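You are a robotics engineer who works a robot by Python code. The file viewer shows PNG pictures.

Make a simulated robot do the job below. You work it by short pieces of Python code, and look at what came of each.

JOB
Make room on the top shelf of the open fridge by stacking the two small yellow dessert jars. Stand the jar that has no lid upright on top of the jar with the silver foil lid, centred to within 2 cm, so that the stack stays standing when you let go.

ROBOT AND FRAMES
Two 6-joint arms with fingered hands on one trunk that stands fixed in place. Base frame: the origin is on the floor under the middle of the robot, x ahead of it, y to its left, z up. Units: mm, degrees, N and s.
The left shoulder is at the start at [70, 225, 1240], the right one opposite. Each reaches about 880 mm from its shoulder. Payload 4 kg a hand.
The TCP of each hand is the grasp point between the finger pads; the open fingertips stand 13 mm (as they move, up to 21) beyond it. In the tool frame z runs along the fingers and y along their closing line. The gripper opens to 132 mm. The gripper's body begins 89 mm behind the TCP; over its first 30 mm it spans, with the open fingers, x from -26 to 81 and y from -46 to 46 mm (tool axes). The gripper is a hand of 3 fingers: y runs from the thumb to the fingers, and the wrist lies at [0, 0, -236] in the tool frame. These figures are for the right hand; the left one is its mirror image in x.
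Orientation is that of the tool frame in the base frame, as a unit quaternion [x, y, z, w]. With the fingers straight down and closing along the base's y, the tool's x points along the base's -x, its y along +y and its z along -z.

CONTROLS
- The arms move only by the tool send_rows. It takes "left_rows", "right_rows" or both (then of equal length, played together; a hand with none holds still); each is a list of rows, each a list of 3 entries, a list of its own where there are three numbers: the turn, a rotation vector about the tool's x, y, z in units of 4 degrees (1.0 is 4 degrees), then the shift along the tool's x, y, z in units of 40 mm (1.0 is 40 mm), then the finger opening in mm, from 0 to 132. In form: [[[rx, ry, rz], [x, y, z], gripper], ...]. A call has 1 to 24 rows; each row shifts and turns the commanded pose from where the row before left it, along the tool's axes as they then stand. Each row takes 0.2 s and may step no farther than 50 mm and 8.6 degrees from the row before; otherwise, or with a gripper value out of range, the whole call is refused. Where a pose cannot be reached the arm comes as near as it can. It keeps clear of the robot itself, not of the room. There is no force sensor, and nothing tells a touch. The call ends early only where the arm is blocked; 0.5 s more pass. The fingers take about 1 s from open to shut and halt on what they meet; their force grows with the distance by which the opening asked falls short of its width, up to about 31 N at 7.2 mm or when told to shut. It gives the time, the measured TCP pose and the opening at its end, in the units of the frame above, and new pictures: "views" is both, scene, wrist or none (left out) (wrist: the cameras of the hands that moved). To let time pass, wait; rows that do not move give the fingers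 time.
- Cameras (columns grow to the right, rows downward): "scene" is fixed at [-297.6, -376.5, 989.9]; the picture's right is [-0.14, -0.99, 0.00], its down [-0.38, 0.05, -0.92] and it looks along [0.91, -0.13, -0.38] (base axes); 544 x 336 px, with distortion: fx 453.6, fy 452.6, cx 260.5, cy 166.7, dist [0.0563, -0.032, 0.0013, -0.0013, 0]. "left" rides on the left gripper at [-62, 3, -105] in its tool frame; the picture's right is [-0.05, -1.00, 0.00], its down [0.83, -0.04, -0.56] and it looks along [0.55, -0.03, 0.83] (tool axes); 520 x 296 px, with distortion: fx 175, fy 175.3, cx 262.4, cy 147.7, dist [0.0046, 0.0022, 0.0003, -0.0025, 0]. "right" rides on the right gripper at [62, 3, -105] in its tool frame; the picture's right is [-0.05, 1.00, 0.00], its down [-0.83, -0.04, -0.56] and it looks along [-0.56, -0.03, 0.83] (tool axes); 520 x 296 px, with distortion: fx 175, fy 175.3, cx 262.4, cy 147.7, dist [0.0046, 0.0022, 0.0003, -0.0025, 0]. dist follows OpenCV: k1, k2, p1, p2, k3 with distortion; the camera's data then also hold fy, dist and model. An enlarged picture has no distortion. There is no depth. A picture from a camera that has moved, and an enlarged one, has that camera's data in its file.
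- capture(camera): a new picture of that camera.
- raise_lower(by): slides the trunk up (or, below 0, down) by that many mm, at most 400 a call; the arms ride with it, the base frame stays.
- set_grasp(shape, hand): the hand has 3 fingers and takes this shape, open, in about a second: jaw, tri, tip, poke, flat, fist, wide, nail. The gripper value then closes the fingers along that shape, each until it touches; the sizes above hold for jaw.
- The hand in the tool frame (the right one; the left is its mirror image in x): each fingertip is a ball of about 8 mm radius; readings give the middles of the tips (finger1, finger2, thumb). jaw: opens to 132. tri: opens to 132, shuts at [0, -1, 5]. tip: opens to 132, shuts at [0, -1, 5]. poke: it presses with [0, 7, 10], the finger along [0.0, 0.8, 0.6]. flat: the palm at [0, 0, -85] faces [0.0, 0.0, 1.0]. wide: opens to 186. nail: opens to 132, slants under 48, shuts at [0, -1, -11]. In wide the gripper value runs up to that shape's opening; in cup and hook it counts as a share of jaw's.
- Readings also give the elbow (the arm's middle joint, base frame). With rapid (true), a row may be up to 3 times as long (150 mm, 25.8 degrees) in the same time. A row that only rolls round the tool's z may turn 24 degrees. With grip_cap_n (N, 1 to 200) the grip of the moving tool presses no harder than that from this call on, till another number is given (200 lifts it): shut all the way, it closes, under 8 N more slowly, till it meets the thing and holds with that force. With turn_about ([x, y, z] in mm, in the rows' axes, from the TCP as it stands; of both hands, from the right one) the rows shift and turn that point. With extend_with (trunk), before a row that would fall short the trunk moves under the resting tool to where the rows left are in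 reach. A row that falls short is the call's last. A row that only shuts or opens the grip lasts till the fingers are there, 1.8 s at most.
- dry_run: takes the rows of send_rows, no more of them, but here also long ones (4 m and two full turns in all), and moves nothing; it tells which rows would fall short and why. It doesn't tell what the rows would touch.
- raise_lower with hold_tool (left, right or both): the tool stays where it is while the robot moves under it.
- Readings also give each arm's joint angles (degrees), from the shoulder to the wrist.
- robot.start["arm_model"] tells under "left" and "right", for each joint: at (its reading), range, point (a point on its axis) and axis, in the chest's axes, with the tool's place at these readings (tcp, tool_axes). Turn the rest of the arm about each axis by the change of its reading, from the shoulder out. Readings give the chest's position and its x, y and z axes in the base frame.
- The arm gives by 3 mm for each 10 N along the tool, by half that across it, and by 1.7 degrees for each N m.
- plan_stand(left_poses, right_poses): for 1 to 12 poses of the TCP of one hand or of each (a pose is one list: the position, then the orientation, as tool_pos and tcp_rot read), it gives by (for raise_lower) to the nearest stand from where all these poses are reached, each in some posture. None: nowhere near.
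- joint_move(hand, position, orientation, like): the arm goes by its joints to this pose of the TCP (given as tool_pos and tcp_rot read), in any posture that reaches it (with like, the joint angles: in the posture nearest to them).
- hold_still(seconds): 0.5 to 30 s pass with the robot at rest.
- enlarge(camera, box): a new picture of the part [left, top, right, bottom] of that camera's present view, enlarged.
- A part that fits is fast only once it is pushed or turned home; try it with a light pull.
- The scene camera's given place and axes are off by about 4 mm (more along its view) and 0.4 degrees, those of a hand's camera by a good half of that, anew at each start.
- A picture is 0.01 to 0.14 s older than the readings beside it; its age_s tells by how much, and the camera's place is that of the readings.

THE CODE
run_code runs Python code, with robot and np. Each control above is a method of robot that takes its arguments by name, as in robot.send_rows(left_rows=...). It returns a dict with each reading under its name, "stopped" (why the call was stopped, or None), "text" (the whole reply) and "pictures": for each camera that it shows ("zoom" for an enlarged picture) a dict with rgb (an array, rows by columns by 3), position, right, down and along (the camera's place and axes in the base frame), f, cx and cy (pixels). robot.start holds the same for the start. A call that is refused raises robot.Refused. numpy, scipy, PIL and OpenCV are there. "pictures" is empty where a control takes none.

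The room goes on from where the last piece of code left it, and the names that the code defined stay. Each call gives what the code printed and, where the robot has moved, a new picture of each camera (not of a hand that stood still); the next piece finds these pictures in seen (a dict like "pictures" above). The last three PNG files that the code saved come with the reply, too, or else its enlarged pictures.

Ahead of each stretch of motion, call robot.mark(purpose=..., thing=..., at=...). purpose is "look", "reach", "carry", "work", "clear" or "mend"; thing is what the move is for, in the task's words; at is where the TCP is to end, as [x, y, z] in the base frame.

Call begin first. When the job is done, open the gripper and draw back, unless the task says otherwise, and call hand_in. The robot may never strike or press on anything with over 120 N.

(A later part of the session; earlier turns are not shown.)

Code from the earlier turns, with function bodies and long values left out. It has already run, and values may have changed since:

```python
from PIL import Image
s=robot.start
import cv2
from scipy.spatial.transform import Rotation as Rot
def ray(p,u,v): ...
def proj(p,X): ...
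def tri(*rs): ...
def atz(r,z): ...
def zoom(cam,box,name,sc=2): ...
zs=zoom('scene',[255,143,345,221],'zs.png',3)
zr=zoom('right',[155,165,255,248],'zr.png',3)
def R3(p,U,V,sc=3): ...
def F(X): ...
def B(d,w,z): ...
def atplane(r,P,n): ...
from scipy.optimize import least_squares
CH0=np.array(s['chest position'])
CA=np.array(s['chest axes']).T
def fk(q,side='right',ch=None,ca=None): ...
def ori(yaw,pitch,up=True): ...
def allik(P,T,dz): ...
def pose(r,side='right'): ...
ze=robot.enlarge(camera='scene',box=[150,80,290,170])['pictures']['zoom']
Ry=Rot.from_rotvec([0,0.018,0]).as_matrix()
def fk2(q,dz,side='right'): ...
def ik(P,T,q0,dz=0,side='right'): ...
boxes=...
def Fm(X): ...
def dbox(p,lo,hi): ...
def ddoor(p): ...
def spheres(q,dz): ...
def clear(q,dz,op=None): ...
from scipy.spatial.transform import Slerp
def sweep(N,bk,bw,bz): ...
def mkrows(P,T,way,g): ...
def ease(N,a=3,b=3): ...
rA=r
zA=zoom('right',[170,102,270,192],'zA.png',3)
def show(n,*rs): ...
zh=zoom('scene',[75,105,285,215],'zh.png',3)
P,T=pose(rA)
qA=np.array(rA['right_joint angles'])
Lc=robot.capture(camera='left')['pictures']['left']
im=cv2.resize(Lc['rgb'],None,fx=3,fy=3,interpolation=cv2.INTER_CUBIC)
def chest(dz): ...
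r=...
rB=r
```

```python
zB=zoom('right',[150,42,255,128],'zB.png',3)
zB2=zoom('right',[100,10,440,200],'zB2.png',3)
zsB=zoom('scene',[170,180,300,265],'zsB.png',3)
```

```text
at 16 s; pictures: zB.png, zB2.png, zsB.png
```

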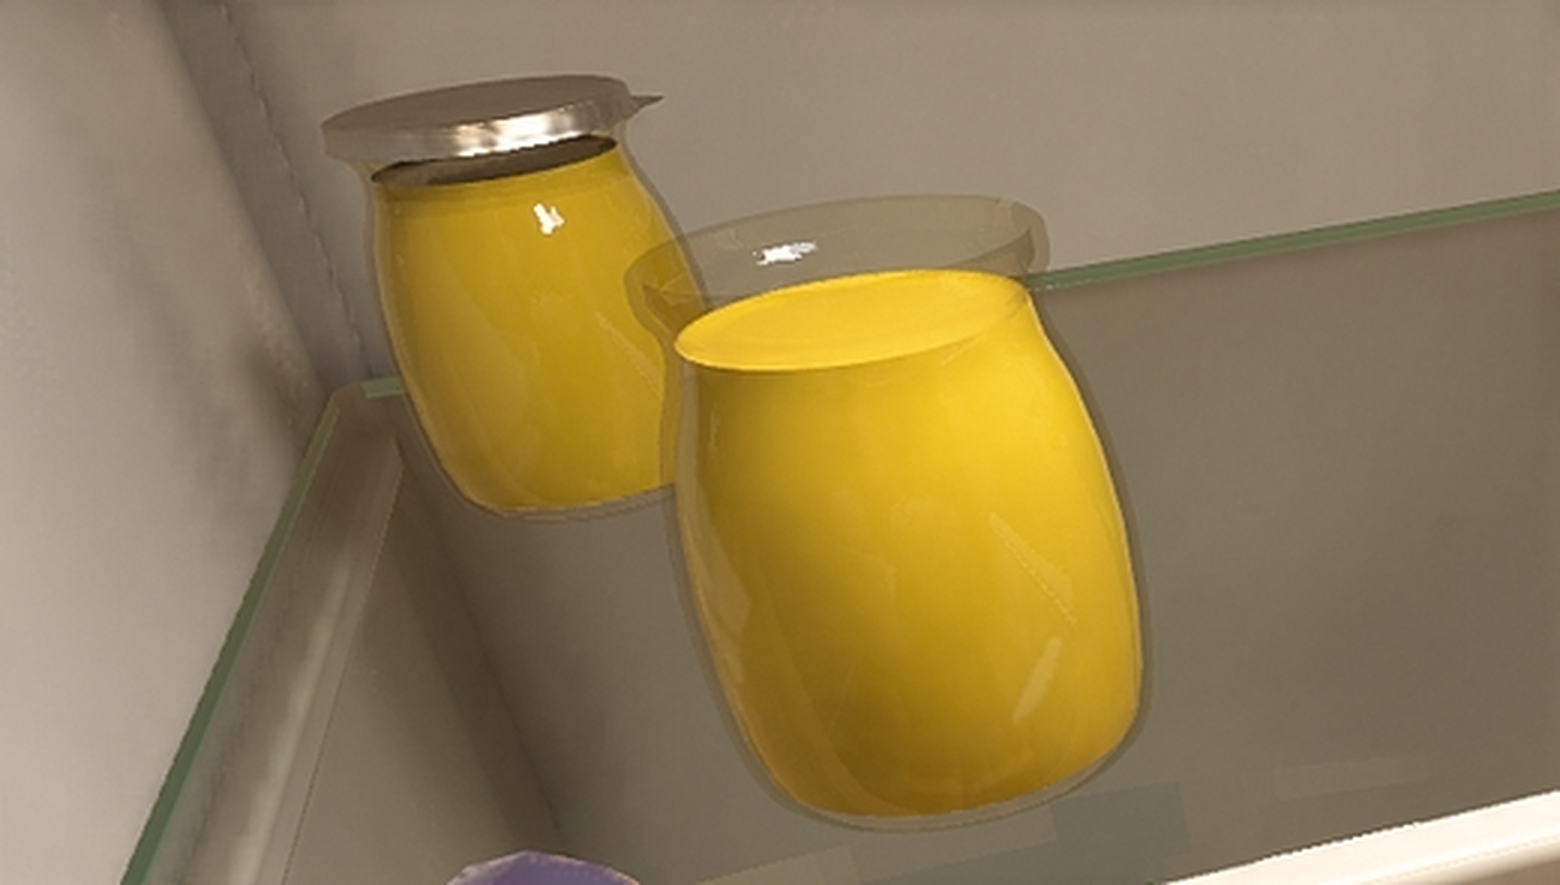

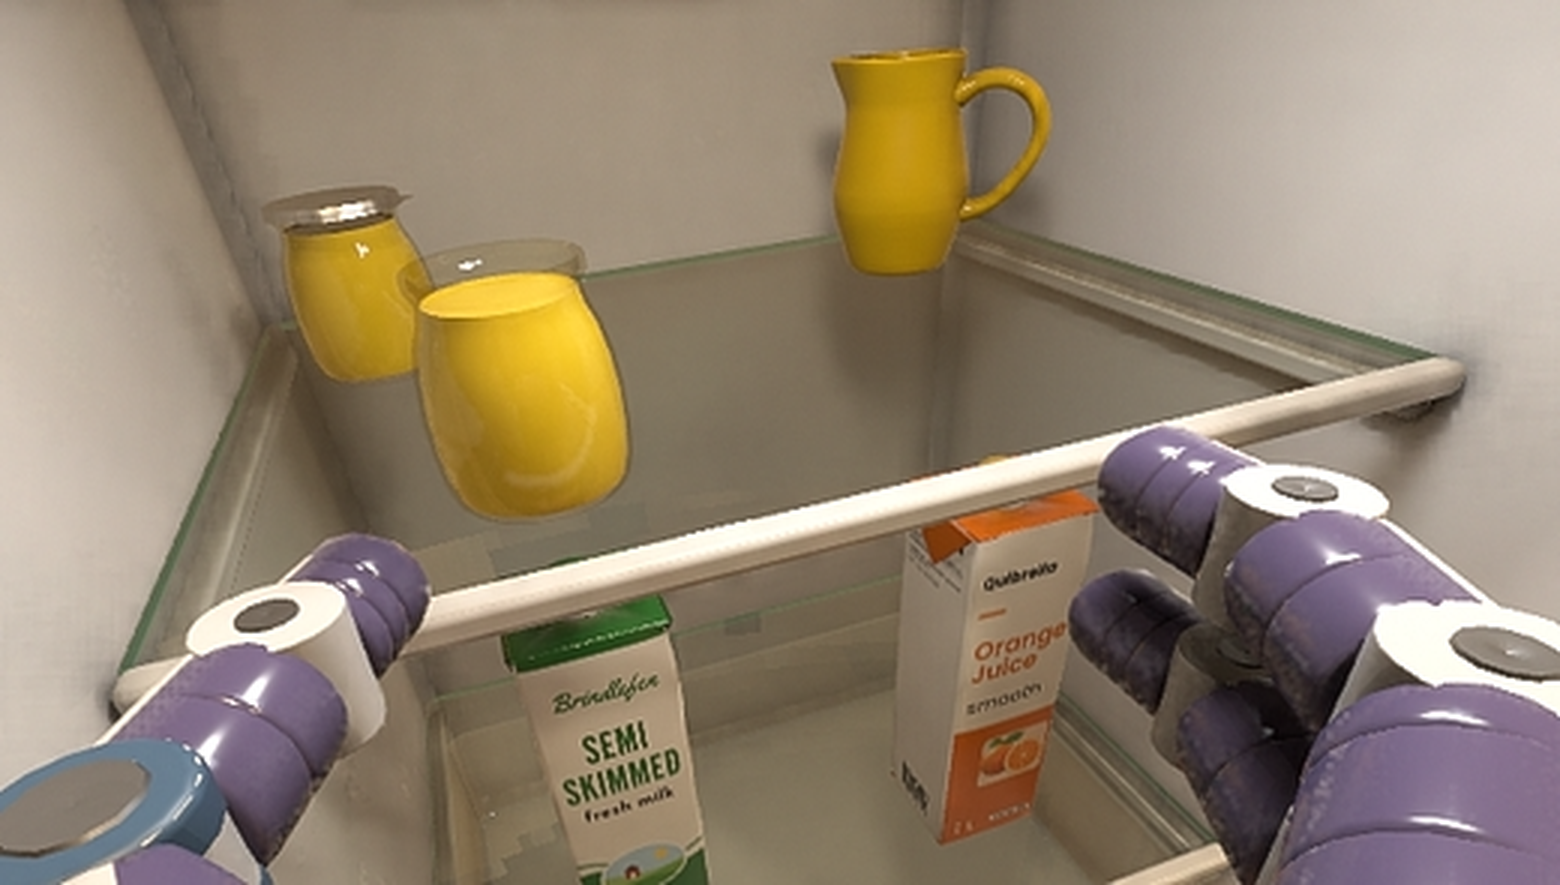

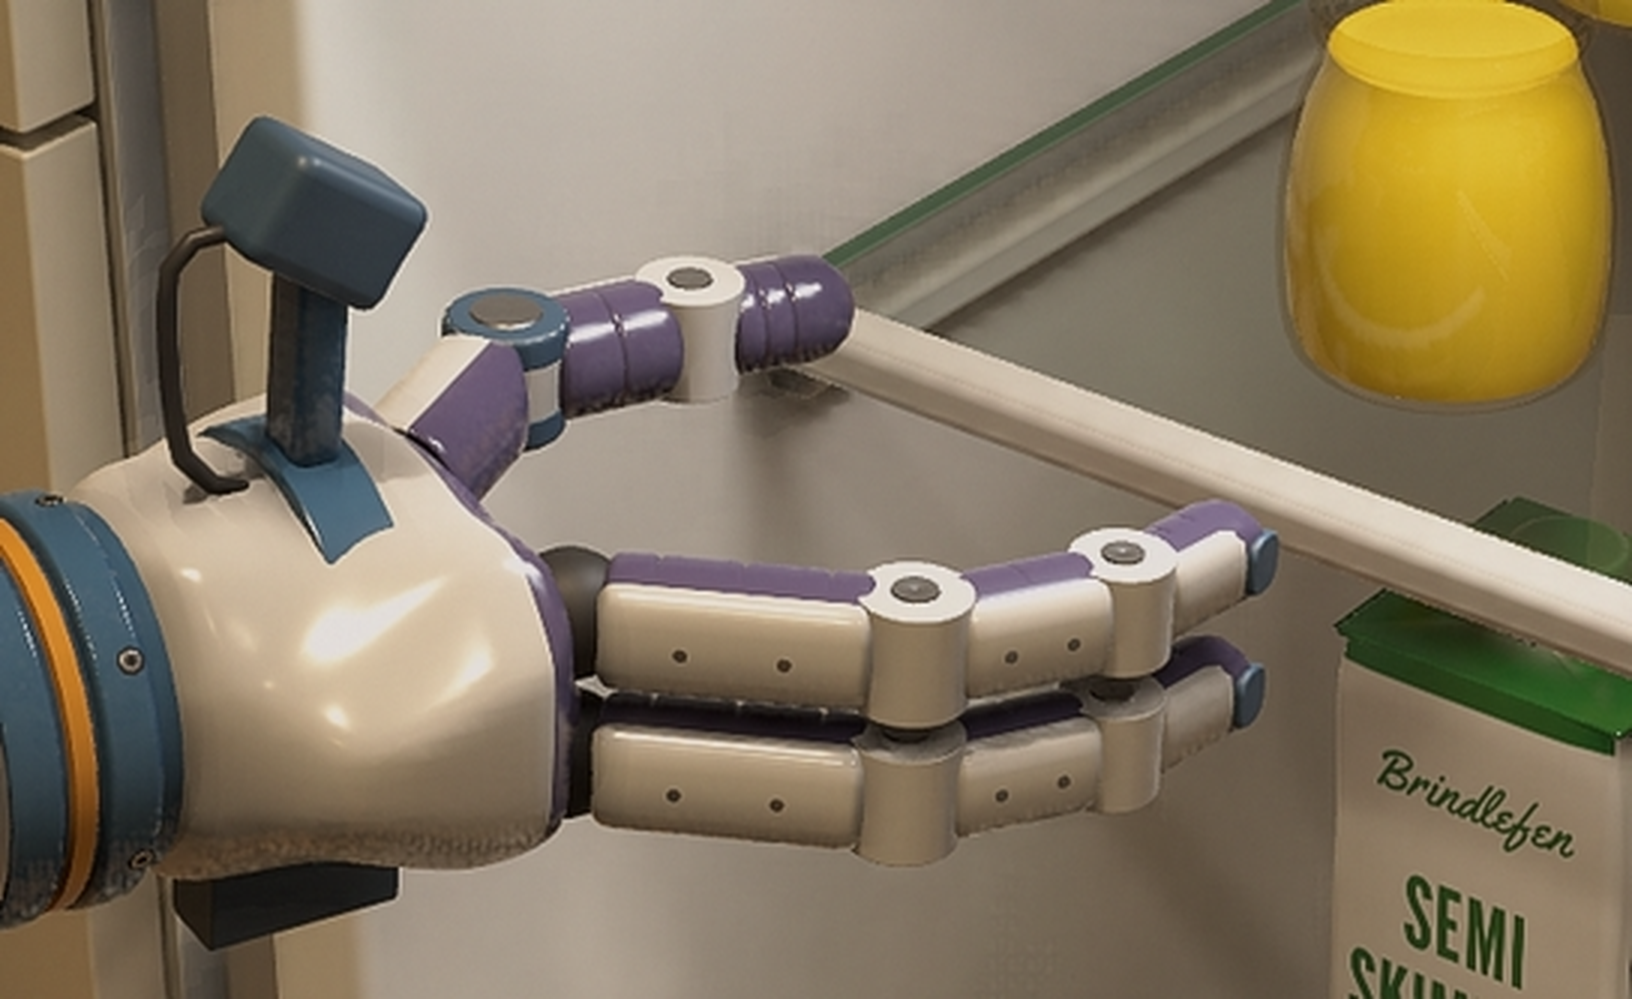

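```python
from scipy.interpolate import CubicSpline
def yel(p):
    im=cv2.resize(p['rgb'],None,fx=3,fy=3,interpolation=cv2.INTER_CUBIC).astype(float)
    sat=((im[...,0]+im[...,1])/2-im[...,2])/((im[...,0]+im[...,1])/2+1)
    m=((sat>0.52)&(im[...,0]>100)&(im[...,0]>=im[...,1])).astype(np.uint8)
    m=cv2.morphologyEx(m,cv2.MORPH_OPEN,np.ones((5,5)))
    cs,_=cv2.findContours(m,cv2.RETR_EXTERNAL,cv2.CHAIN_APPROX_NONE)
    return np.concatenate([c[:,0] for c in cs if len(c)>400])[::12].astype(float)
def inb(u,*bs):
    k=np.zeros(len(u),bool)
    for l,t,r_,b in bs: k|=(u[:,0]>l)&(u[:,0]<r_)&(u[:,1]>t)&(u[:,1]<b)
    return u[k]
obs=[]
u=yel(zs);obs+=[(zs,'s',0,inb(u,(480,460,780,930),(780,540,880,930))),(zs,'s',1,inb(u,(750,230,1100,410),(850,410,1100,530)))]
u=yel(zr);obs+=[(zr,'h',0,inb(u,(670,70,980,420))),(zr,'h',1,inb(u,(535,470,800,660)))]
u=yel(zA);obs+=[(zA,'h',0,inb(u,(720,390,1080,820))),(zA,'h',1,inb(u,(545,380,720,420),(660,170,720,420)))]
u=yel(zB);obs+=[(zB,'h',0,inb(u,(740,255,1160,830),(680,540,740,830))),(zB,'h',1,inb(u,(365,200,460,530),(460,470,640,530)))]
def cam(p,kind,x):
    e=x[0:6] if kind=='s' else x[6:12]
    A=np.stack([p['right'],p['down'],p['along']],1)
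    return p['position']+A@e[:3],A@Rot.from_rotvec(np.radians(e[3:])).as_matrix()
def rays(p,kind,x,u):
    o,A=cam(p,kind,x);u=(np.atleast_2d(np.array(u,float))+.5)/3-.5
    d=np.stack([(u[:,0]-p['cx'])/p['f'],(u[:,1]-p['cy'])/p['f'],np.ones(len(u))],1)@A.T
    return o,d/np.linalg.norm(d,axis=1)[:,None]
def prj(p,kind,x,X):
    o,A=cam(p,kind,x);c=(np.atleast_2d(X)-o)@A
    return (np.stack([c[:,0]/c[:,2]*p['f']+p['cx'],c[:,1]/c[:,2]*p['f']+p['cy']],1)+.5)*3-.5
hk=np.array([0,.08,.25,.45,.7,.9,1]);hh=np.linspace(0,1,60)
def sil(o,d,c,zz,rr):
    t=(zz[None]-o[2])/d[:,2:3];U=o[None,None,:2]+t[...,None]*d[:,None,:2]-c
    n=np.linalg.norm(U,axis=2);f=np.sqrt(1-((U/n[...,None]*d[:,None,:2]).sum(2))**2)
    return ((n-rr[None])*f).min(1)
lidpts=[(zs,'s',[(787,124),(820,93),(870,81),(930,78),(990,84),(1040,99),(1070,126),(930,173),(850,163),(1010,167)]),
 (zA,'h',[(413,138),(440,105),(490,80),(570,67),(620,75),(637,95),(580,145),(500,166),(440,163)]),
 (zB,'h',[(322,125),(360,102),(420,88),(500,78),(570,74),(615,78)]),
 (zr,'h',[(560,793),(630,810),(690,799),(720,772)])]
rimpts=[(zA,'h',[(712,455),(735,410),(800,370),(880,354),(950,367),(995,402)]),(zB,'h',[(626,280),(670,243),(760,213),(850,199),(940,194),(1010,200),(1040,216)])]
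PB_,TB_=pose(rB);PA_,TA_=pose(rA);P0,T0=pose(s)
tipobs=[(ze,P0+T0@s['right_fingertips'][2],(1414,752)),(ze,P0+T0@s['right_fingertips'][0],(228,850)),
 (zsB,PB_+TB_@rB['right_fingertips'][2],(805,305)),(zh,PA_+TA_@rA['right_fingertips'][2],(1219,357))]
x0=np.r_[np.zeros(12),587,-564,746,-646,512,574,[22,27,30,30,28,25,24],583,28,582,28]
def resid(x):
    out=[];zz=x[16]+(x[17]-x[16])*hh;rr=CubicSpline(hk,x[18:25])(hh)
    for p,k,j,u in obs:
        o,d=rays(p,k,x,u);out.append(sil(o,d,x[12+2*j:14+2*j],zz,rr)/0.6/np.sqrt(len(u)/12))
    for L,j,i in ((lidpts,1,25),(rimpts,0,27)):
        for p,k,u in L:
            o,d=rays(p,k,x,u);out.append(sil(o,d,x[12+2*j:14+2*j],x[i:i+1],x[i+1:i+2])/0.6)
    for p,X,u in tipobs:
        o,d=rays(p,'s',x,[u]);out.append(np.cross(X-o,d[0])/1.2)
    out+=[x[0:3]/[4,4,7],x[3:6]/.4,x[6:9]/[2.2,2.2,3.5],x[9:12]/.25]
    return np.concatenate(out)
fit=least_squares(resid,x0,loss='soft_l1');x=fit.x
sd=np.sqrt(np.diag(np.linalg.inv(fit.jac.T@fit.jac)))
with np.printoptions(precision=2):
    print(x[:6],x[6:12]);print('open',x[12:14],sd[12:14],'lid',x[14:16],sd[14:16]);print('yellow z',x[16:18],sd[16:18],'r',x[18:25],'lid z,r',x[25:27],'rim z,r',x[27:29]);print(np.sqrt(np.mean(fit.fun**2)))
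def draw(p,kind,x,name,extra=None):
    im=cv2.resize(p['rgb'],None,fx=3,fy=3,interpolation=cv2.INTER_CUBIC);a=np.linspace(0,2*np.pi,80)
    def circ(c,z,r_,col): cv2.polylines(im,[np.round(prj(p,kind,x,np.stack([c[0]+r_*np.cos(a),c[1]+r_*np.sin(a),z+0*a],1))).astype(np.int32)],True,col,1)
    for j in (0,1):
        for h,r_ in zip(hk,x[18:25]): circ(x[12+2*j:14+2*j],x[16]+(x[17]-x[16])*h,r_,(0,0,255))
    circ(x[14:16],x[25],x[26],(0,255,0));circ(x[12:14],x[27],x[28],(0,255,0))
    for pp,k,j,u in obs:
        if pp is p:
            for v in u: cv2.circle(im,tuple(v.astype(int)),2,(255,0,0),-1)
    Image.fromarray(im).save(name)
draw(zB,'h',x,'f1.png');draw(zs,'s',x,'f2.png')
```

```text
[-0.36 -0.11  9.65 -0.11 -0.29  0.19] [-1.24 -0.06  3.63 -0.2   0.02 -0.05]
open [ 584.04 -559.71] [1.39 0.84] lid [ 737.5  -639.38] [1.44 0.94]
yellow z [517.17 575.85] [1.49 1.45] r [27.41 28.4  29.46 29.16 27.36 23.39 23.23] lid z,r [585.9   26.81] rim z,r [584.47  25.92]
0.33837328905820435
at 16 s; pictures: f1.png, f2.png
```

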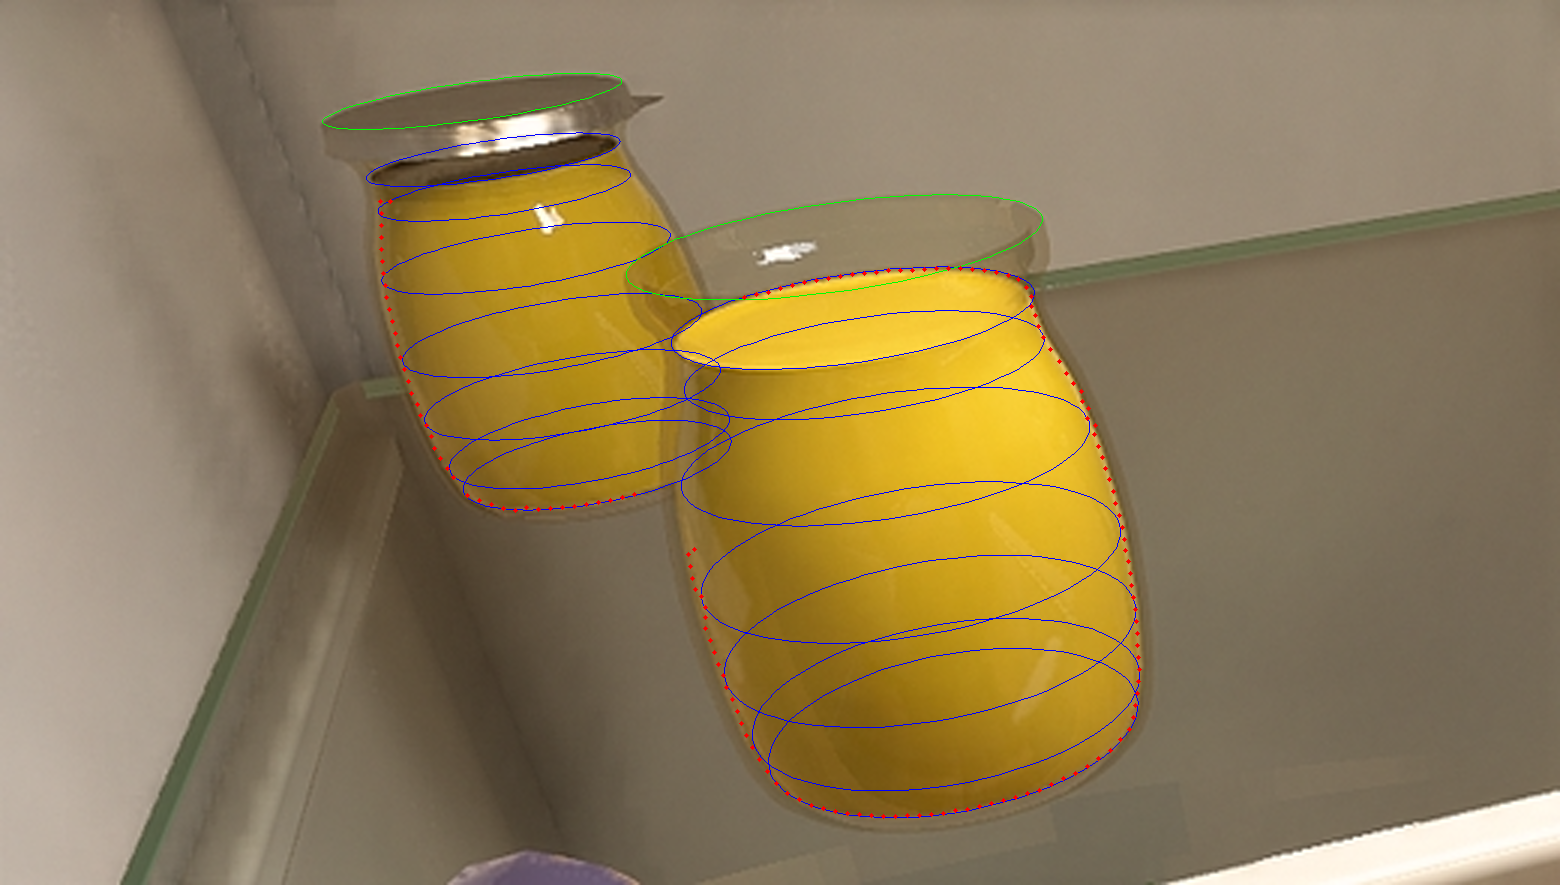

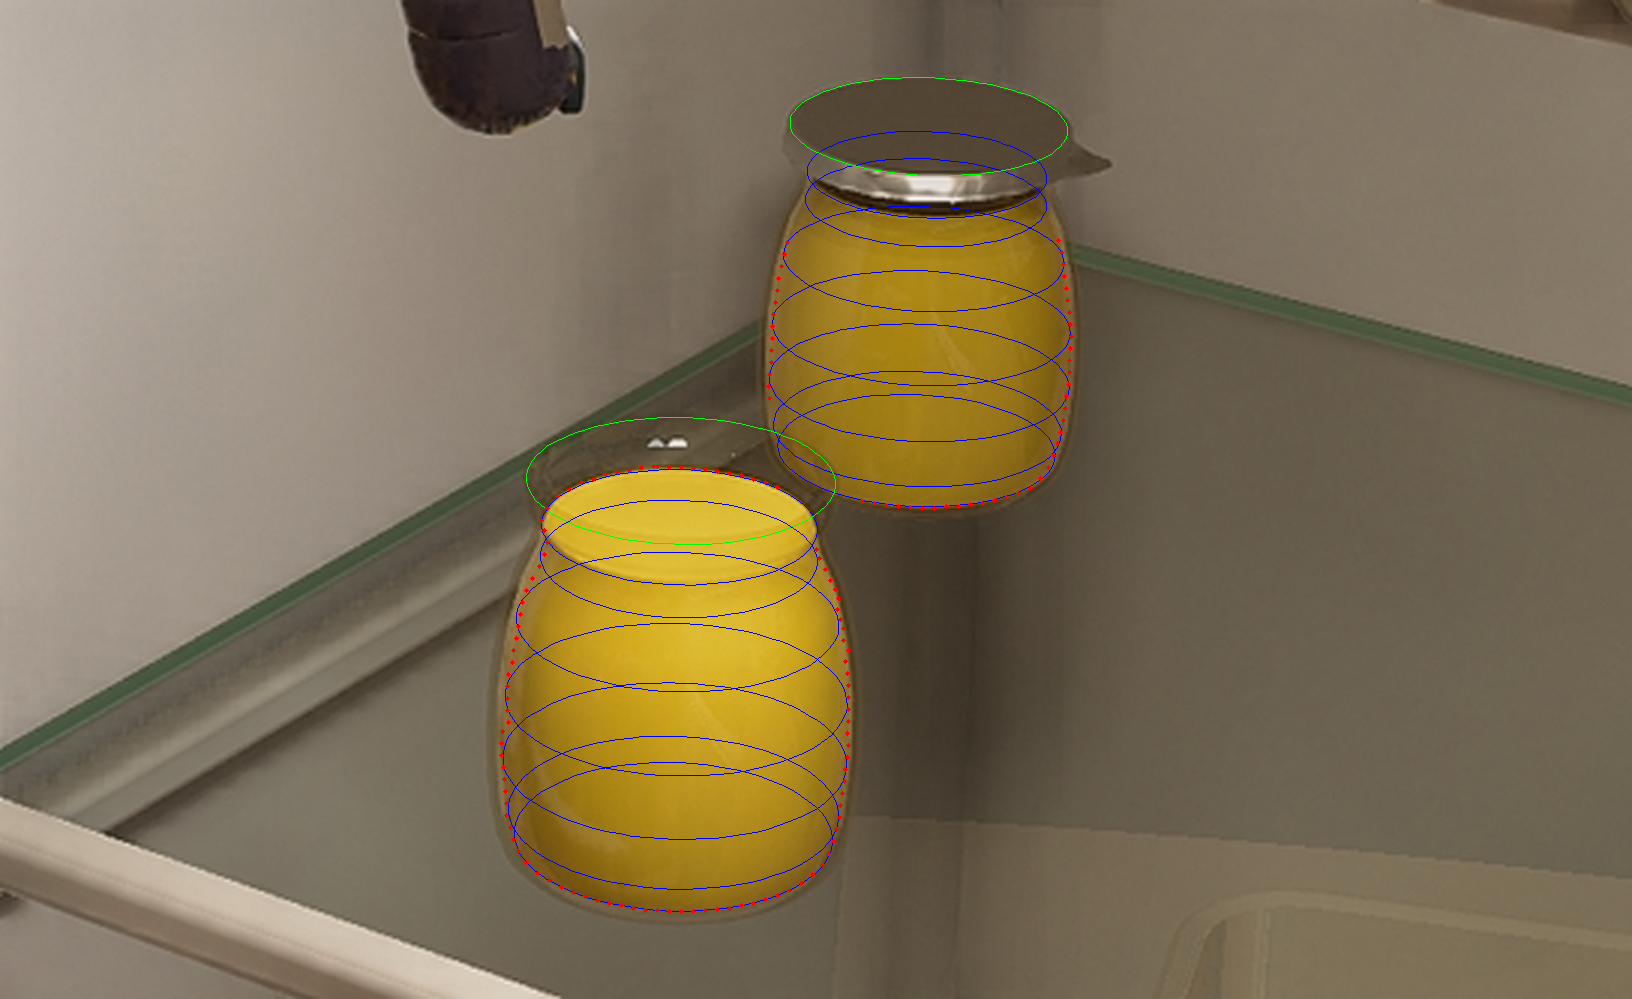

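```python
def RC(p,k,u): 
    o,d=rays(p,k,x,[u]);return o,d[0]
# shelf back edge: plane through the green line in one view, rays of another
def lineplane(p,k,a,b):
    o,d1=RC(p,k,a);_,d2=RC(p,k,b);return o,np.cross(d1,d2)
o,n=lineplane(zA,'h',(660,149),(1370,0))
print('back edge top',[F(atplane(RC(zB,'h',u),o,n)) for u in [(1060,270),(1555,192)]])
for zt in (512,515):
    print(zt,'side',[F(atz(RC(zB,'h',u),zt)) for u in [(330,395),(122,880)]],[F(atz(RC(zs,'s',u),zt)) for u in [(0,748),(755,321)]],[F(atz(RC(zA,'h',u),zt)) for u in [(330,715),(315,880)]])
o,n=lineplane(zA,'h',(1045,882),(1555,718))
print('trim far top edge',[F(atplane(RC(zB2,'h',u),o,n)) for u in [(440,592),(1000,460)]],[F(atplane(RC(zs,'s',u),o,n)) for u in [(0,797),(555,995)]])
J1=np.r_[x[12:14],0];J2=np.r_[x[14:16],0];print(F(J1),F(J2))
_ch=chest
def chest(dz):
    c,a=_ch(dz);return c+np.array([13.6,2.5,-6]),a
boxes['lwall']=([-112,-60,0],[500,-5,870]);boxes['shelf']=([-8,0,495],[360,453,518])
PG=J1+[0,0,547];TG=ori(-51,4);PG=PG+TG[:,2]*2
def bez(ps,t):
    ps=[np.array(p,float) for p in ps]
    while len(ps)>1: ps=[a*(1-t)+b*t for a,b in zip(ps[:-1],ps[1:])]
    return ps[0]
def sm(t): t=np.clip(t,0,1);return t*t*(3-2*t)
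Pn,Tn=pose(rB);way=[];slp=Slerp([0,1],Rot.from_matrix([Tn,TG]))
for t in ease(12,2,4):
    way.append((bez([Pn,PG-TG[:,2]*115,PG-TG[:,2]*60,PG],t),slp(sm(t/0.75)).as_matrix()))
q=np.array(rB['right_joint angles'])
for P,T in way:
    q,e=ik(P,T,q,-670);print(F(P),T.T@(J1+[0,0,547]-P),q,round(e),clear(q,-670,100)[:3])
rowsG=mkrows(Pn,Tn,way,100)
print(robot.dry_run(right_rows=rowsG)['text'])
```

```text
back edge top [array([342.6, 183.3, 514.2]), array([340. , 331.3, 514.3])]
512 side [array([344.8,  -6.7, 512. ]), array([ 81.9,  -7.1, 512. ])] [array([ 26.6,  -8.8, 512. ]), array([274.2,  -6.7, 512. ])] [array([113.4,  -6.1, 512. ]), array([ 66.6,  -6.9, 512. ])]
515 side [array([331.6,  -4.1, 515. ]), array([ 75.2,  -4.5, 515. ])] [array([ 22.1,  -5. , 515. ]), array([268.1,  -2.9, 515. ])] [array([109.8,  -4.9, 515. ]), array([ 63.6,  -5.6, 515. ])]
trim far top edge [array([  8.9,  75. , 515. ]), array([  7.8, 252.4, 514.7])] [array([ 11.9,   3.3, 511.9]), array([ 10.4, 123.6, 512.7])]
[ 62.2 112.5   0. ] [227.3  61.2   0. ]
[-96.8 127.4 566.9] [-11.1 -66.1 146.2] [163.6  12.4   0.  139.4  59.9  84.7  65.7] 0 [(49, 'lwall', 'knuckle'), (72, 'shelf', 'tip'), (94, 'cab', 'knuckle')]
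[-83.1 120.9 563.8] [ -8.4 -53.7 136. ] [161.9  14.8   0.  137.1  57.4  85.3  64.2] 0 [(43, 'lwall', 'knuckle'), (60, 'shelf', 'tip'), (86, 'cab', 'palm')]
[-65.8 114.8 560.4] [ -5.6 -38.3 122.8] [160.7  19.5   0.  135.   52.3  86.5  61.4] 0 [(38, 'lwall', 'knuckle'), (47, 'shelf', 'tip'), (80, 'cab', 'palm')]
[-48.4 110.8 557.6] [ -3.4 -24.6 108.2] [160.3  25.6   0.  133.4  45.7  87.4  57.5] 0 [(35, 'lwall', 'knuckle'), (35, 'shelf', 'tip'), (80, 'cab', 'palm')]
[-30.6 108.4 555.2] [ -1.9 -13.6  92.2] [160.4  32.5   0.  131.8  38.6  87.7  52.5] 0 [(28, 'shelf', 'tip'), (34, 'lwall', 'knuckle'), (79, 'cab', 'knuckle')]
[-12.6 107.4 553.1] [-0.9 -6.  75. ] [160.8  39.    0.  129.8  32.2  86.8  47.2] 0 [(14, 'shelf', 'tip'), (34, 'lwall', 'knuckle'), (79, 'cab', 'knuckle')]
[  5.6 107.6 551.3] [-0.4 -1.8 56.9] [160.9  44.    0.  127.3  27.4  84.9  43. ] 0 [(11, 'shelf', 'tip'), (36, 'lwall', 'knuckle'), (81, 'cab', 'knuckle')]
[ 24.2 108.8 549.8] [-0.1 -0.4 38.3] [160.1  46.1   0.  124.1  25.3  82.5  41.1] 0 [(9, 'shelf', 'tip'), (37, 'lwall', 'knuckle'), (82, 'cab', 'knuckle')]
[ 41.1 110.3 548.5] [-0.  -0.1 21.2] [158.9  46.8   0.  120.9  24.3  80.2  40.4] 0 [(8, 'shelf', 'tip'), (39, 'lwall', 'knuckle'), (84, 'cab', 'knuckle')]
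[ 53.5 111.6 547.6] [-0.  -0.   8.7] [158.   47.1   0.  118.5  23.8  78.4  40.1] 0 [(7, 'shelf', 'tip'), (40, 'lwall', 'knuckle'), (85, 'cab', 'knuckle')]
[ 61.2 112.4 547.1] [-0.  -0.   0.9] [157.3  47.2   0.  117.   23.5  77.3  40. ] 0 [(7, 'shelf', 'tip'), (41, 'lwall', 'knuckle'), (86, 'cab', 'knuckle')]
[ 64.1 112.7 546.9] [-0. -0. -2.] [157.1  47.3   0.  116.4  23.4  76.8  39.9] 0 [(7, 'shelf', 'tip'), (41, 'lwall', 'knuckle'), (86, 'cab', 'knuckle')]
every row is in reach
right fingertips at the last pose, as now bent (base frame): [[543.0, -603.0, 559.0], [542.0, -601.0, 535.0], [633.0, -528.0, 547.0]]
at 16 s; pictures: scene
```

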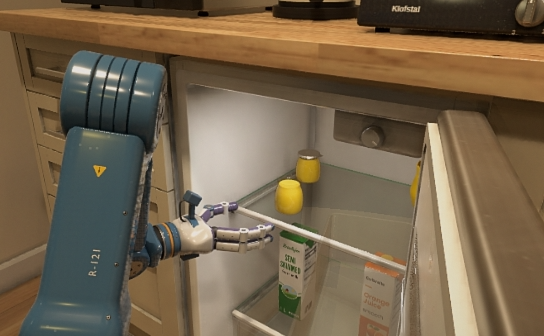

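```python
robot.mark(purpose='reach',thing='the jar that has no lid',at=PG.tolist())
r=robot.send_rows(right_rows=rowsG,views='both');rG=r
P,T=pose(r);print(r['stopped'],P,P-PG,np.degrees(Rot.from_matrix(TG.T@T).as_rotvec()),r['right_joint angles'],r['right_elbow'])
print('jar in tool',T.T@(J1+[0,0,547]-P))
zG=zoom('right',[130,60,400,215],'zG0.png',3);draw(zG,'h',x,'zG.png')
```

```text
None [ 584.3 -561.8  547.8] [-1.  -0.5  0.9] [ 0.1 -0.2  0.1] [157.5, 47.9, 0.0, 116.7, 23.1, 77.0, 39.5] [179.6, -463.4, 756.9]
jar in tool [-0.9 -1.1 -1.7]
at 20 s; pictures: scene, right, zG0.png, zG.png
```

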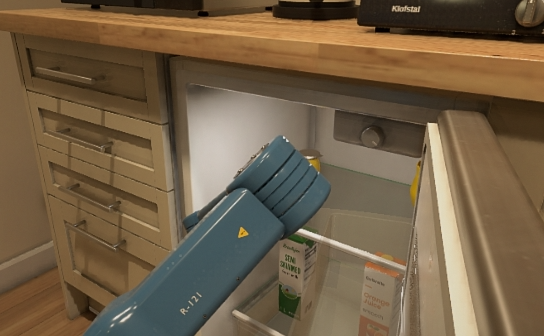

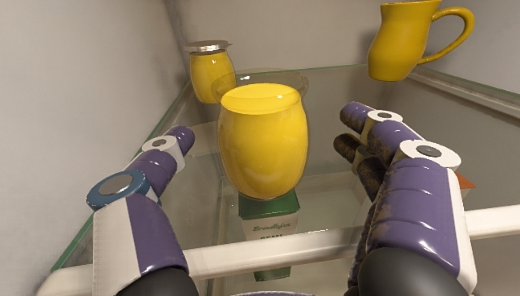

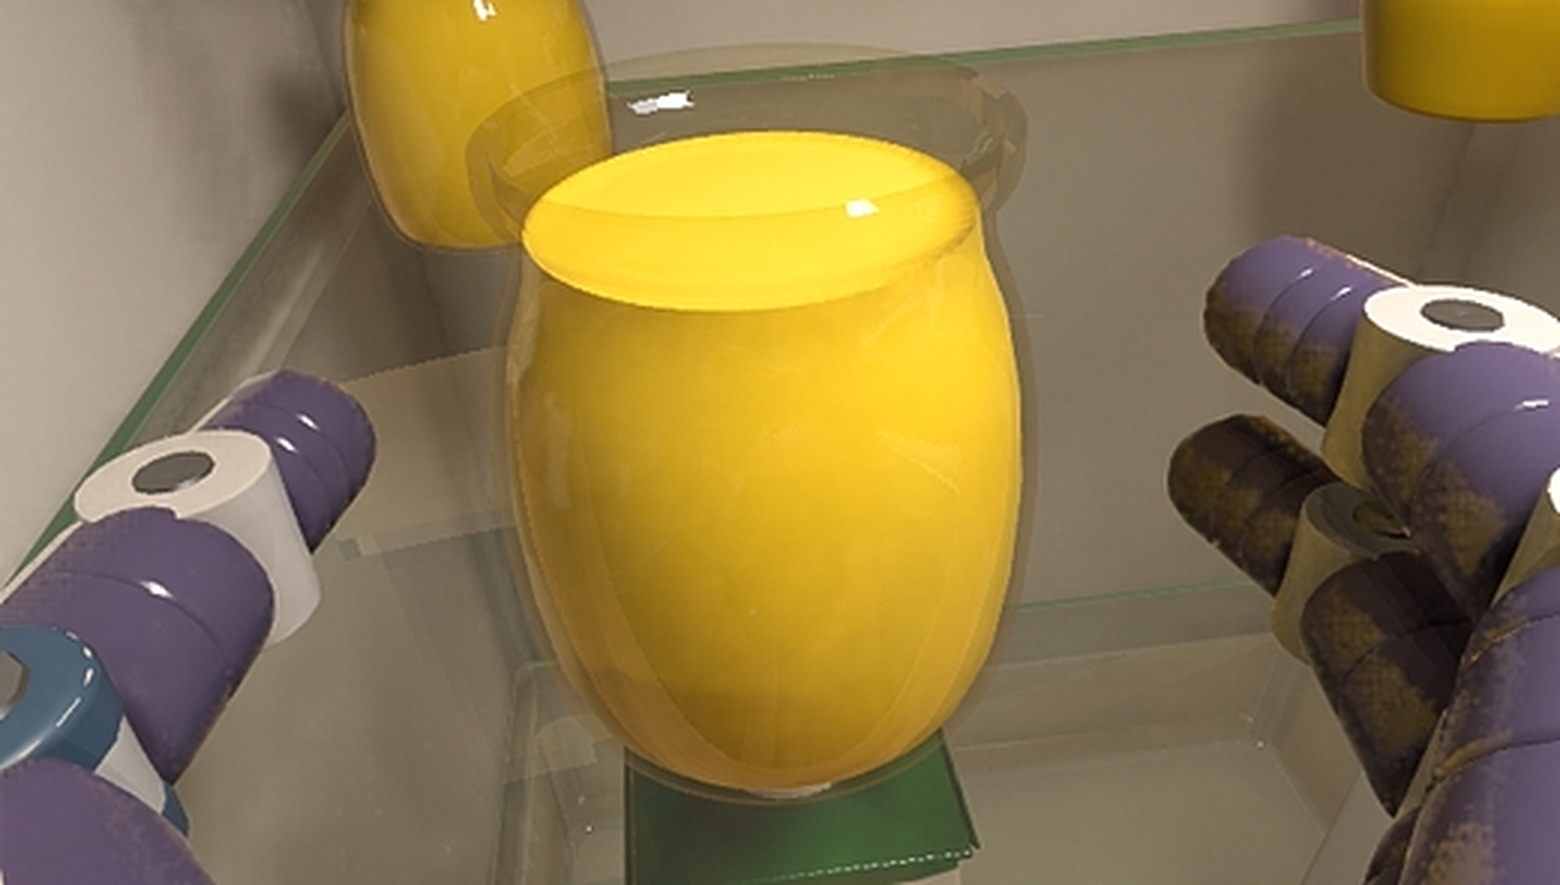

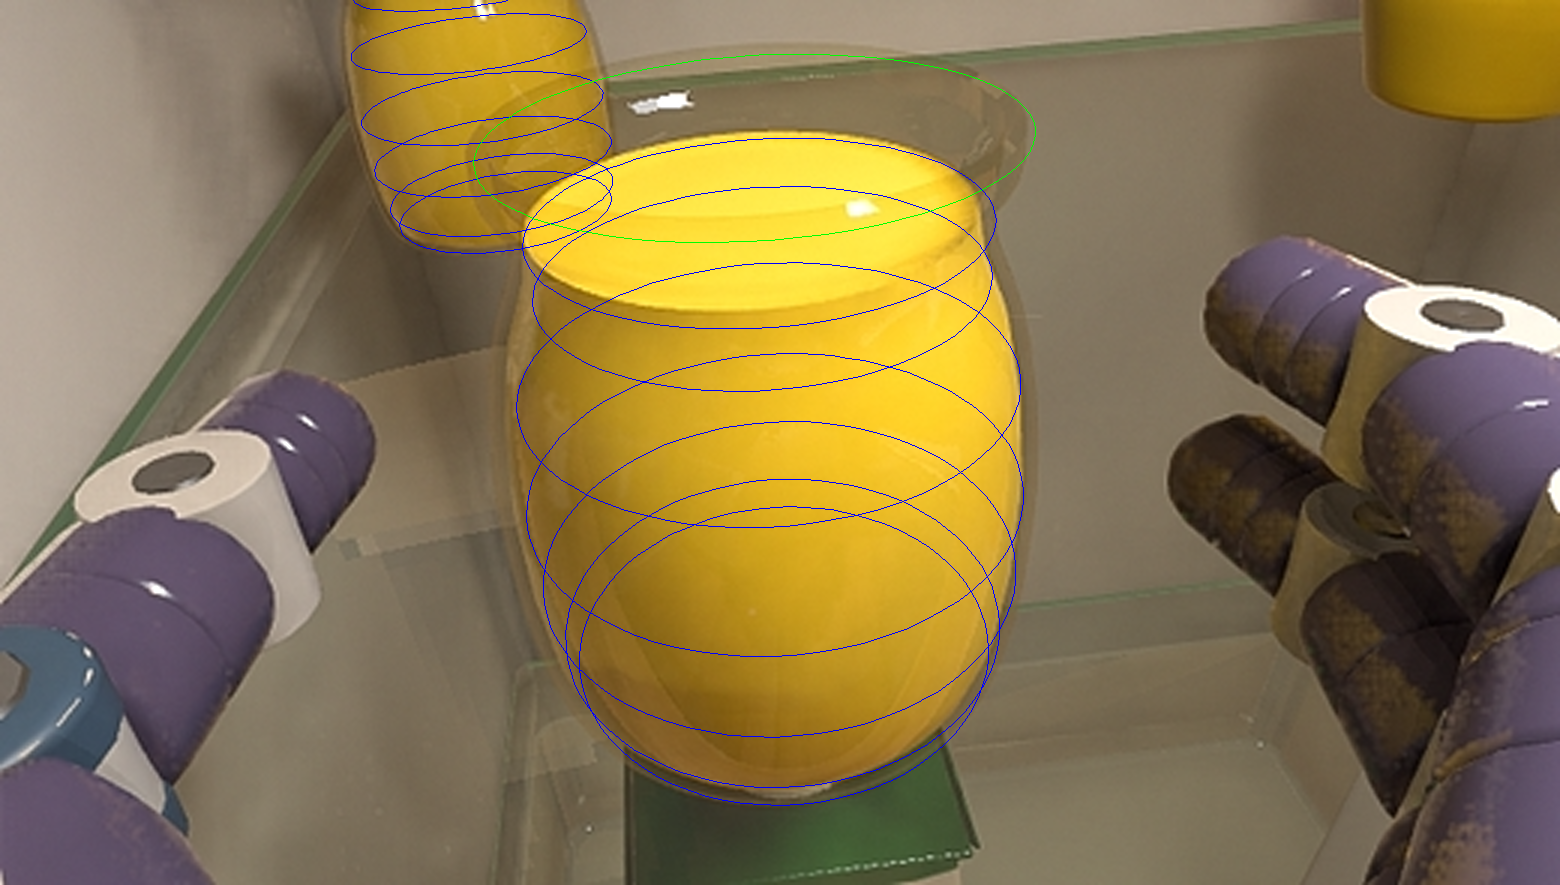

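```python
zG2=zoom('right',[160,30,270,112],'zG2.png',3)
robot.mark(purpose='reach',thing='the jar that has no lid',at=PG.tolist())
r=robot.send_rows(right_rows=[[[0,0,0],[0,0,0],0]],grip_cap_n=18,views='wrist');rC=r
P,T=pose(r);print(r['stopped'],P,r['right_opening'],r['right_fingertips'])
zC=zoom('right',[130,60,400,215],'zC.png',3)
```

```text
None [ 584.4 -562.   548.2] 55.3 [[12.2, 26.8, 5.5], [-12.3, 29.0, 4.6], [-0.5, -43.7, 4.0]]
at 23 s; pictures: scene, right, zG2.png, zC.png
```

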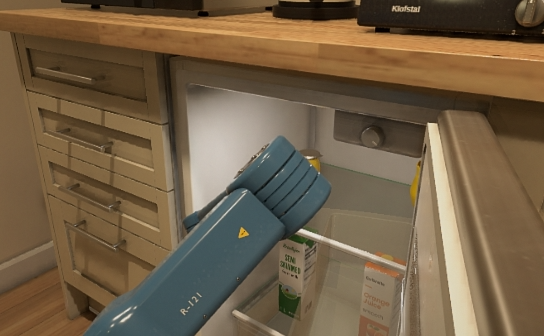

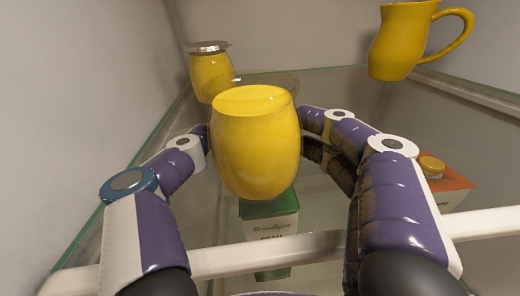

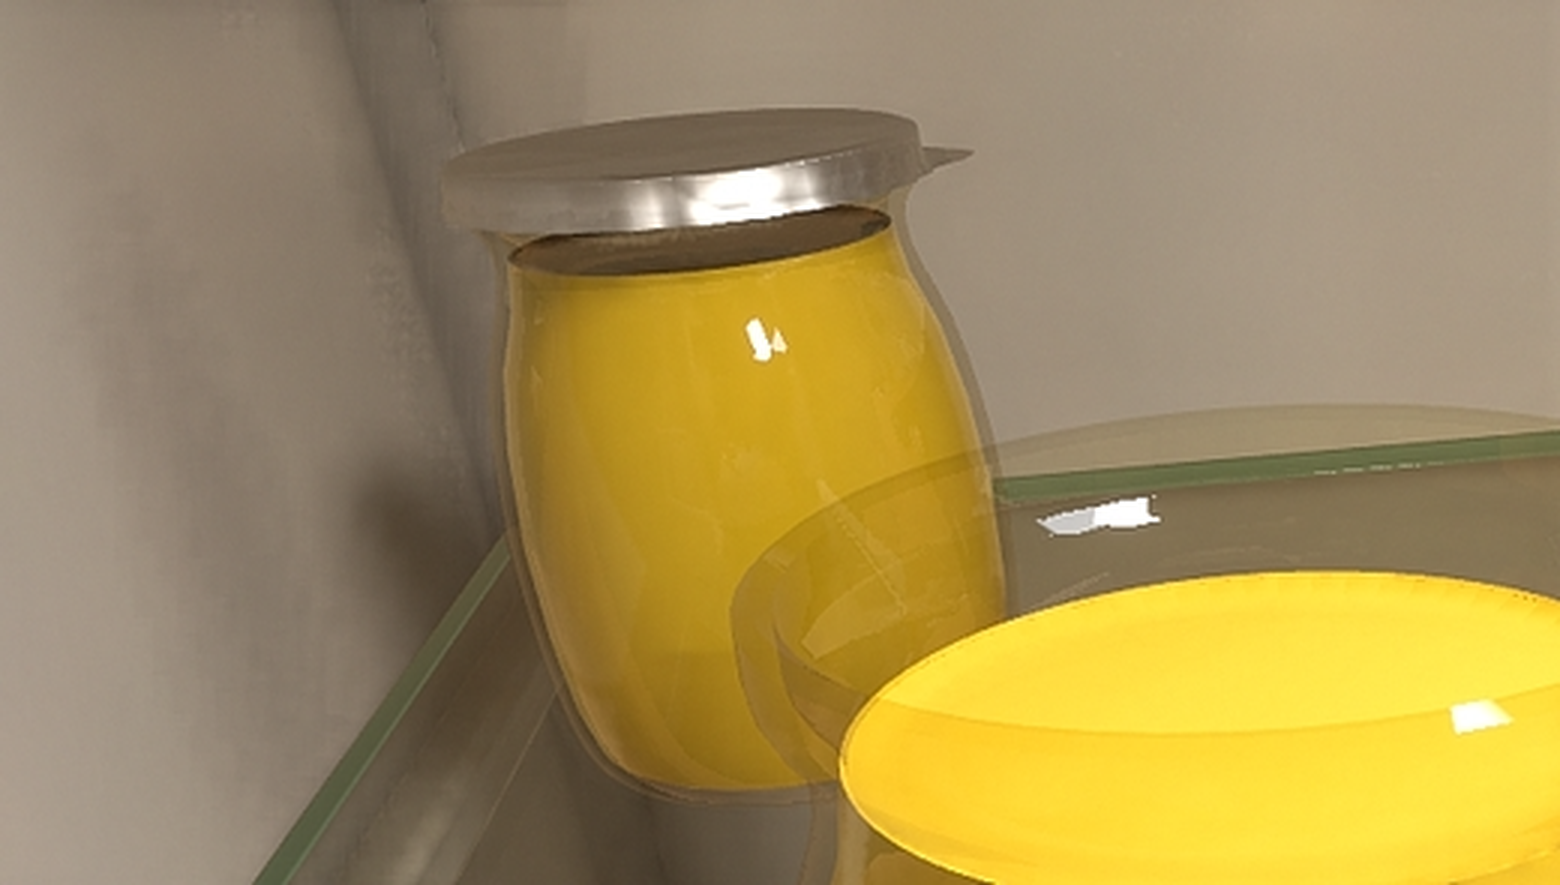

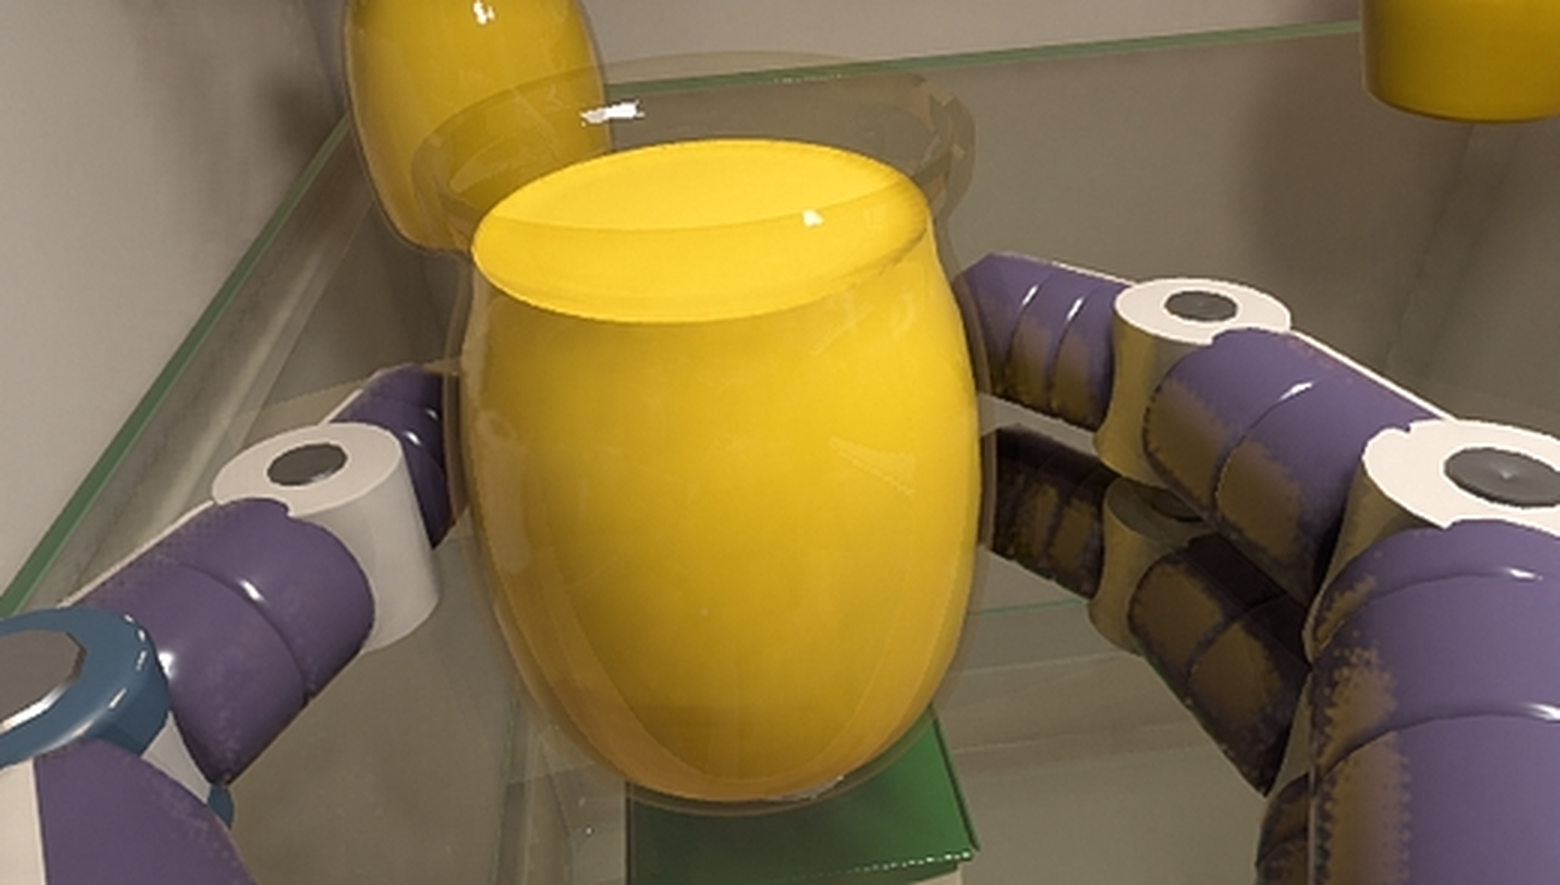

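```python
u=yel(zG);obs.append((zG,'h',0,inb(u,(640,120,1040,810),(500,260,640,520))))
u=yel(zG2);obs.append((zG2,'h',1,inb(u,(870,260,1010,440),(620,760,730,800))))
lidpts.append((zG2,'h',[(441,167),(480,147),(560,128),(660,114),(780,108),(860,110),(910,118),(520,179),(600,177),(760,164),(860,149)]))
rimpts.append((zG,'h',[(467,150),(500,103),(600,61),(700,46),(800,42),(900,51),(980,73),(1027,125)]))
hk=np.array([0,.06,.2,.45,.7,.9,1])
fit=least_squares(resid,x,loss='soft_l1');x=fit.x
sd=np.sqrt(np.diag(np.linalg.inv(fit.jac.T@fit.jac)))
with np.printoptions(precision=2):
    print(x[:6],x[6:12]);print('open',x[12:14],sd[12:14],'lid',x[14:16],sd[14:16]);print('yellow z',x[16:18],sd[16:18],'r',x[18:25],'lid z,r',x[25:27],'rim z,r',x[27:29]);print(np.sqrt(np.mean(fit.fun**2)))
ZS=514.0
def fitjar(p,u,c0,rim=None,kind='h'):
    # pose of the jar: c = middle of its foot, tilt about base x,y
    o,d=rays(p,kind,x,u);zz=x[16]+(x[17]-x[16])*hh-ZS;rr=CubicSpline(hk,x[18:25])(hh)
    if rim is not None: _,dr=rays(p,kind,x,rim)
    def f(v):
        Rm=Rot.from_rotvec(np.radians([v[3],v[4],0])).as_matrix();oo=Rm.T@(o-v[:3])
        out=[sil(oo,d@Rm,np.zeros(2),zz,rr)]
        if rim is not None: out.append(2*sil(oo,dr@Rm,np.zeros(2),x[27:28]-ZS,x[28:29]))
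        return np.concatenate(out)
    ft=least_squares(f,np.r_[c0,0,0],loss='soft_l1',f_scale=.3);return ft.x,np.sqrt(np.mean(ft.fun**2))
def drawjar(p,v,name,u=None,kind='h'):
    im=cv2.resize(p['rgb'],None,fx=3,fy=3,interpolation=cv2.INTER_CUBIC);a=np.linspace(0,2*np.pi,80)
    def circ(c,Rm,z,r_,col): cv2.polylines(im,[np.round(prj(p,kind,x,c+np.stack([r_*np.cos(a),r_*np.sin(a),z+0*a],1)@Rm.T)).astype(np.int32)],True,col,1)
    Rm=Rot.from_rotvec(np.radians([v[3],v[4],0])).as_matrix()
    for c,M in ((v[:3],Rm),(np.r_[x[14:16],ZS],np.eye(3))):
        for h,r_ in zip(hk,x[18:25]): circ(c,M,x[16]-ZS+(x[17]-x[16])*h,r_,(0,0,255))
    circ(v[:3],Rm,x[27]-ZS,x[28],(0,255,0));circ(np.r_[x[14:16],0],np.eye(3),x[25],x[26],(0,255,0))
    if u is not None:
        for w_ in u: cv2.circle(im,tuple(w_.astype(int)),2,(255,0,0),-1)
    Image.fromarray(im).save(name)
vG,e=fitjar(zG,obs[-2][3],np.r_[x[12:14],ZS],rimpts[-1][2]);print('before',vG,e)
u=inb(yel(zC),(630,120,1000,810),(450,260,630,520))
rimC=[(411,165),(445,117),(545,72),(650,56),(750,52),(850,59),(930,79),(975,130)]
vC,e=fitjar(zC,u,np.r_[x[12:14],ZS],rimC);print('held',vC,e)
P,T=pose(rC);cT=T.T@(vC[:3]-P);print('foot in tool',cT)
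drawjar(zC,vC,'f1.png',u);draw(zG2,'h',x,'f2.png')
```

```text
[-0.23  0.41  9.02 -0.11 -0.29  0.2 ] [-1.05  2.21  4.48  0.03 -0.04 -0.06]
open [ 584.77 -559.94] [0.89 0.61] lid [ 738.36 -639.7 ] [1.07 0.63]
yellow z [516.09 574.55] [0.99 0.92] r [27.32 28.21 29.35 29.24 27.4  23.49 23.33] lid z,r [585.02  26.9 ] rim z,r [583.24  25.95]
0.4238915276822953
before [ 585.8 -560.9  513.8   -1.2   -1.3] 0.4552682587509338
held [ 588.8 -557.   513.8   -0.5   -0.9] 0.4475677314593382
foot in tool [-34.4  -6.4   1.4]
at 23 s; pictures: f1.png, f2.png
```

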